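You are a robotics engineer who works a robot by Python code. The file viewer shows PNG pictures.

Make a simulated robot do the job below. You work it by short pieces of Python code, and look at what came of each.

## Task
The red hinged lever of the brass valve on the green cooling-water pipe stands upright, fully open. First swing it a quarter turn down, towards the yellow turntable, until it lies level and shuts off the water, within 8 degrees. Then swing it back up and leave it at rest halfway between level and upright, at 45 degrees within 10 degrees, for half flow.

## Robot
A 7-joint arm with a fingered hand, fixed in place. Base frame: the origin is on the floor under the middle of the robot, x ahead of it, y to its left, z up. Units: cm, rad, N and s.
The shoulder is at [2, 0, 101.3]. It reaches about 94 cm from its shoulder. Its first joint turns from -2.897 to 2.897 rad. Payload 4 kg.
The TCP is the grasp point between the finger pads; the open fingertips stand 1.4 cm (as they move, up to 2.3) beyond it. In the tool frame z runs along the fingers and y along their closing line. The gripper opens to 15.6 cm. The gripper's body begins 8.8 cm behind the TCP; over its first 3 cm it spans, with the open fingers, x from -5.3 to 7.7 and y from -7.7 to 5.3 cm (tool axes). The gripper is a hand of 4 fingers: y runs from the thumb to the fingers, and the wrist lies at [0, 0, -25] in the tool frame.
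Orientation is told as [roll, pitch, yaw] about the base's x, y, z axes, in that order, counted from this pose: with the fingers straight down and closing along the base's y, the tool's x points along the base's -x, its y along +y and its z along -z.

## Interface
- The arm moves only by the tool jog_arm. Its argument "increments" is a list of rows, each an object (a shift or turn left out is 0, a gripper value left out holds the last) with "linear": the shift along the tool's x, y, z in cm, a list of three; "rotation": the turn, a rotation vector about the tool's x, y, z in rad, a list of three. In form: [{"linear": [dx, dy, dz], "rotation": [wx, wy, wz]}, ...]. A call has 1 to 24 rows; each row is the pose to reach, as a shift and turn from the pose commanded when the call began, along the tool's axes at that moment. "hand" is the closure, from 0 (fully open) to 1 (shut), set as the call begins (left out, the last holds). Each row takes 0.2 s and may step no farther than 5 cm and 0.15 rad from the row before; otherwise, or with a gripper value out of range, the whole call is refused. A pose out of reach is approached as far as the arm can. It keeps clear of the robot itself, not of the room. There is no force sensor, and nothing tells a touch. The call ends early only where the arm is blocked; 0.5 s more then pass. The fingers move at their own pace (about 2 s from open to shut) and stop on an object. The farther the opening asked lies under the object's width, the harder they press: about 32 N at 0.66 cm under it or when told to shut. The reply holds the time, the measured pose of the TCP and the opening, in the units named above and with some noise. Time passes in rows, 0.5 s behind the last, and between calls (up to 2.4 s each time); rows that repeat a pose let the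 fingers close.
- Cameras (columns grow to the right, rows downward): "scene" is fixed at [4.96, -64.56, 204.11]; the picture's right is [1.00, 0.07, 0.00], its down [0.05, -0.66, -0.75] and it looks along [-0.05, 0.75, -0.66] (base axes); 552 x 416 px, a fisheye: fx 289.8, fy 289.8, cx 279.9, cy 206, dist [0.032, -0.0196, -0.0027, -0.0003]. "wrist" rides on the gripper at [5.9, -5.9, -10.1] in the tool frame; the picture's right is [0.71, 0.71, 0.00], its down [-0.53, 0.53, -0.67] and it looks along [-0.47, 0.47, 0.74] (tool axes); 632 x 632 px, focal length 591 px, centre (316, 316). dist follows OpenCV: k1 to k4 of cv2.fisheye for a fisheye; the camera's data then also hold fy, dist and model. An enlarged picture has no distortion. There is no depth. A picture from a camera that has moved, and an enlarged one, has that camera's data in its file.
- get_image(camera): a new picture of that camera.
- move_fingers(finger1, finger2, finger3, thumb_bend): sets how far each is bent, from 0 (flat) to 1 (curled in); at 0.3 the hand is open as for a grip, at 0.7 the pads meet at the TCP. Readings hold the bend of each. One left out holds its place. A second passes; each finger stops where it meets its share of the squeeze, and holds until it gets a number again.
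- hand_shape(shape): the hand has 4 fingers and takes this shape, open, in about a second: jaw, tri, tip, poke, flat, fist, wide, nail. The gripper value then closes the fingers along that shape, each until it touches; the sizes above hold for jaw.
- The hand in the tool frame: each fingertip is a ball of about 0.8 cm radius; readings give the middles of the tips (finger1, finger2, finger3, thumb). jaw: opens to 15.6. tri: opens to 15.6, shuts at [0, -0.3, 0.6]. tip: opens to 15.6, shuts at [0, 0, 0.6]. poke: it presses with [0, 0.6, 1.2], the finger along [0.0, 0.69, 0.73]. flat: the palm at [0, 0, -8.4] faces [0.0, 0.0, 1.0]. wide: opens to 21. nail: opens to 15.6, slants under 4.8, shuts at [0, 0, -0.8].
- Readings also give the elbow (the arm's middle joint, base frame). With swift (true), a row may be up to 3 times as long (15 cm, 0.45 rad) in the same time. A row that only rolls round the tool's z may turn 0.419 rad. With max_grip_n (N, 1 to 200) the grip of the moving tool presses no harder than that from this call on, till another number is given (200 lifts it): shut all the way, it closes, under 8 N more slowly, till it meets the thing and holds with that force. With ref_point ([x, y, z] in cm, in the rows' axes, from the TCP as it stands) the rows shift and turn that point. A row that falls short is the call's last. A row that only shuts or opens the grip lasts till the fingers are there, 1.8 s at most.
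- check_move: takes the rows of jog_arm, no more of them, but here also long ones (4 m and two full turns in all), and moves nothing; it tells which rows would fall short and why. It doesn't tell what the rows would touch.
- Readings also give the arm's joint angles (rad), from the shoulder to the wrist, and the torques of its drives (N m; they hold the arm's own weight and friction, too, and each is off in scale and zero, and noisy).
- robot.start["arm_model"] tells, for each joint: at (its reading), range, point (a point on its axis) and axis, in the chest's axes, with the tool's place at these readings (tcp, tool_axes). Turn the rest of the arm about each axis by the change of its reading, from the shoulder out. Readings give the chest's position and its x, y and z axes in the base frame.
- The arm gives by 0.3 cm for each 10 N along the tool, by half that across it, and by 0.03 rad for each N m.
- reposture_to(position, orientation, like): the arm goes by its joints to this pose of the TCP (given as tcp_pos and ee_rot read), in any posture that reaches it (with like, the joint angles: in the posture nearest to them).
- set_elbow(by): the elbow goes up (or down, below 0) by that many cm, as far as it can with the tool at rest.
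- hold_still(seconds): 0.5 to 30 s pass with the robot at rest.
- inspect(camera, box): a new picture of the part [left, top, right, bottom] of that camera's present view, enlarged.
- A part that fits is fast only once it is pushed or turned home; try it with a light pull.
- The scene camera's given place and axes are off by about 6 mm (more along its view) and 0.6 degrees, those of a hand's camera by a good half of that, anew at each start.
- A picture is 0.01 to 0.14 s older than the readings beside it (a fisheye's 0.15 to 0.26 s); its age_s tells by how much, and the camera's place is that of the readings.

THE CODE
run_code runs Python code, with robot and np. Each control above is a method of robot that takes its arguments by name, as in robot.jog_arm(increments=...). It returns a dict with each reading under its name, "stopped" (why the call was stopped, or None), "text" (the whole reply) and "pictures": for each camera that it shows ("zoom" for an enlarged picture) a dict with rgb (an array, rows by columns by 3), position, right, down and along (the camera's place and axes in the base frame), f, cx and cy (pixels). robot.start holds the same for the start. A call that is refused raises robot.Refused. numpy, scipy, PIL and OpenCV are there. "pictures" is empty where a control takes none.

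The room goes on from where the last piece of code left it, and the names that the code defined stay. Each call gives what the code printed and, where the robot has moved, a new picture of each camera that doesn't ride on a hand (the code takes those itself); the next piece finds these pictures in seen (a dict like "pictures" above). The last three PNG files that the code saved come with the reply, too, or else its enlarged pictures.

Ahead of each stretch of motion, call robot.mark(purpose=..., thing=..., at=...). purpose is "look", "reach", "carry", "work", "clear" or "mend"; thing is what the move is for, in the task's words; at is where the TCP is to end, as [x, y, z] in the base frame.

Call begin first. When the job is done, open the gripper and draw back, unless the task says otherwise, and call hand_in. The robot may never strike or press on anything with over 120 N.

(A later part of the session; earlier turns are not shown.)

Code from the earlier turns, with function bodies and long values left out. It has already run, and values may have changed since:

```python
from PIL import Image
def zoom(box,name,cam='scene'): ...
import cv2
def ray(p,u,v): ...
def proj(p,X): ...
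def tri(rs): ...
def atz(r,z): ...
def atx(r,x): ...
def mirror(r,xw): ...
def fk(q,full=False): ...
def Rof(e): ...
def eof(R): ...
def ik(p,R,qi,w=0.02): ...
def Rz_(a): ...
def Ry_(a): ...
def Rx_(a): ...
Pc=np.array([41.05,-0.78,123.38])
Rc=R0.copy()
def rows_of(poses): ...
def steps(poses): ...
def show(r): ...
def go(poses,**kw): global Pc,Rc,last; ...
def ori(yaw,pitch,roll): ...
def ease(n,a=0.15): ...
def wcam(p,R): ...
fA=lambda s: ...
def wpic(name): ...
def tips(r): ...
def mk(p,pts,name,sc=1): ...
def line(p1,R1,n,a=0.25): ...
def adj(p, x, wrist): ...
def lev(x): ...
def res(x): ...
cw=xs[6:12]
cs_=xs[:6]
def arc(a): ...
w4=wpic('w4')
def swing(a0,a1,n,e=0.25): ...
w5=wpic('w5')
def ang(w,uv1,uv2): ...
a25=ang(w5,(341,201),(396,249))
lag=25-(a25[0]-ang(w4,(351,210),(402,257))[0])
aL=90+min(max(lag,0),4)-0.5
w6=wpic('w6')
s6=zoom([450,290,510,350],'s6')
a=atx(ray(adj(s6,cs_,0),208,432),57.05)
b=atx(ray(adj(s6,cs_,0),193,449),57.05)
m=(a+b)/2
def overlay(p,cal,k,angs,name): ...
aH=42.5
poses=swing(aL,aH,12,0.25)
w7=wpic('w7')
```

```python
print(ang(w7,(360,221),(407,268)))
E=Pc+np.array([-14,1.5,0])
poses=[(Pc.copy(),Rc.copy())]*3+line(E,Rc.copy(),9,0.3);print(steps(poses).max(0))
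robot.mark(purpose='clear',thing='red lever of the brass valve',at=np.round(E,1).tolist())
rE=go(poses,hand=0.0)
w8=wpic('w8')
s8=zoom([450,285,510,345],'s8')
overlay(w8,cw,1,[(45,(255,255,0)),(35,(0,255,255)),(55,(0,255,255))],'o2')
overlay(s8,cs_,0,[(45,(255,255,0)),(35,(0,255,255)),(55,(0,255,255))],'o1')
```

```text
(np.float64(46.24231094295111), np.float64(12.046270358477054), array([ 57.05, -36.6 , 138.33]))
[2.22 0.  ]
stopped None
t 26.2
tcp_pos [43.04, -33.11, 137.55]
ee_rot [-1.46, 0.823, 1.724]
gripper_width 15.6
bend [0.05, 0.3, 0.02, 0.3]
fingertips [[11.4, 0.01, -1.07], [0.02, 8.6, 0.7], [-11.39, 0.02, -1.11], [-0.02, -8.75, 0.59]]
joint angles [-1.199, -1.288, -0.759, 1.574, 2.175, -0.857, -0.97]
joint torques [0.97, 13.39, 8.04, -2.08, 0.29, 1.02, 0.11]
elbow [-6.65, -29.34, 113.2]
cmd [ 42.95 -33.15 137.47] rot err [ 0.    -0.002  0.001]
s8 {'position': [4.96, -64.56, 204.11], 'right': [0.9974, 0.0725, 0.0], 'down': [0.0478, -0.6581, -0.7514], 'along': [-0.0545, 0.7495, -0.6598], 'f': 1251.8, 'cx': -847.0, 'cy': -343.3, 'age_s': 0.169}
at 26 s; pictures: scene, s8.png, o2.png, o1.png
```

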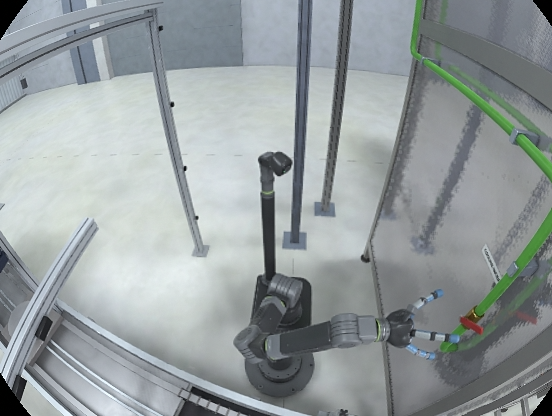

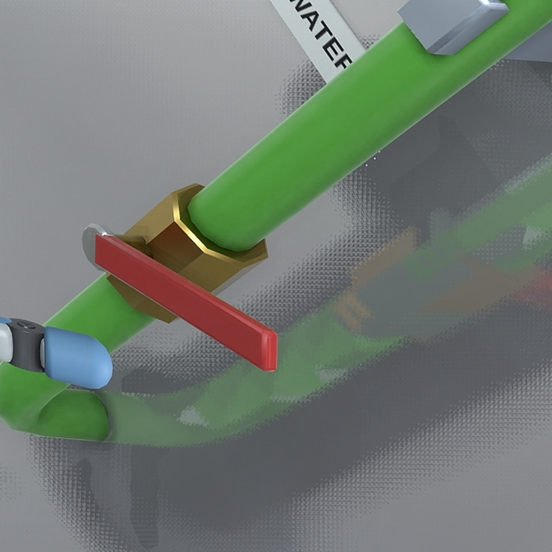

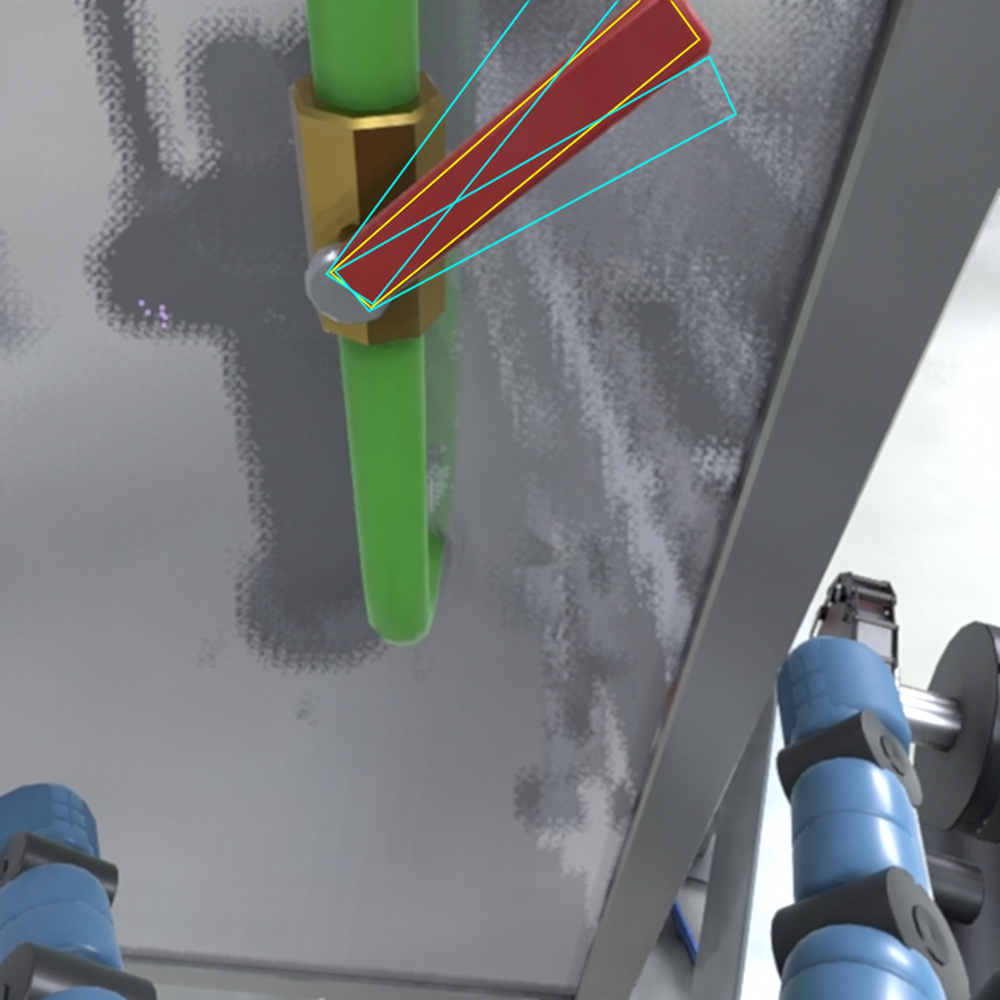

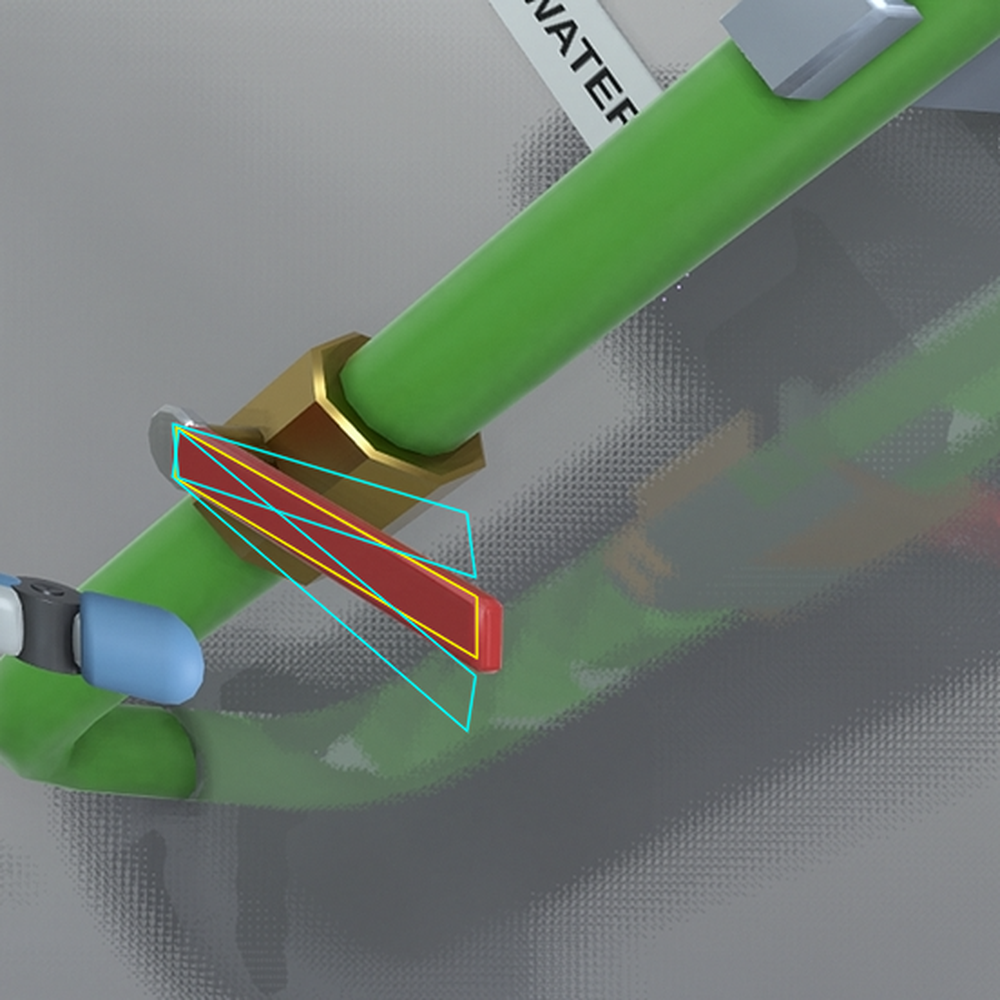

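Request:
hand_in()

```text
Handed in.
```

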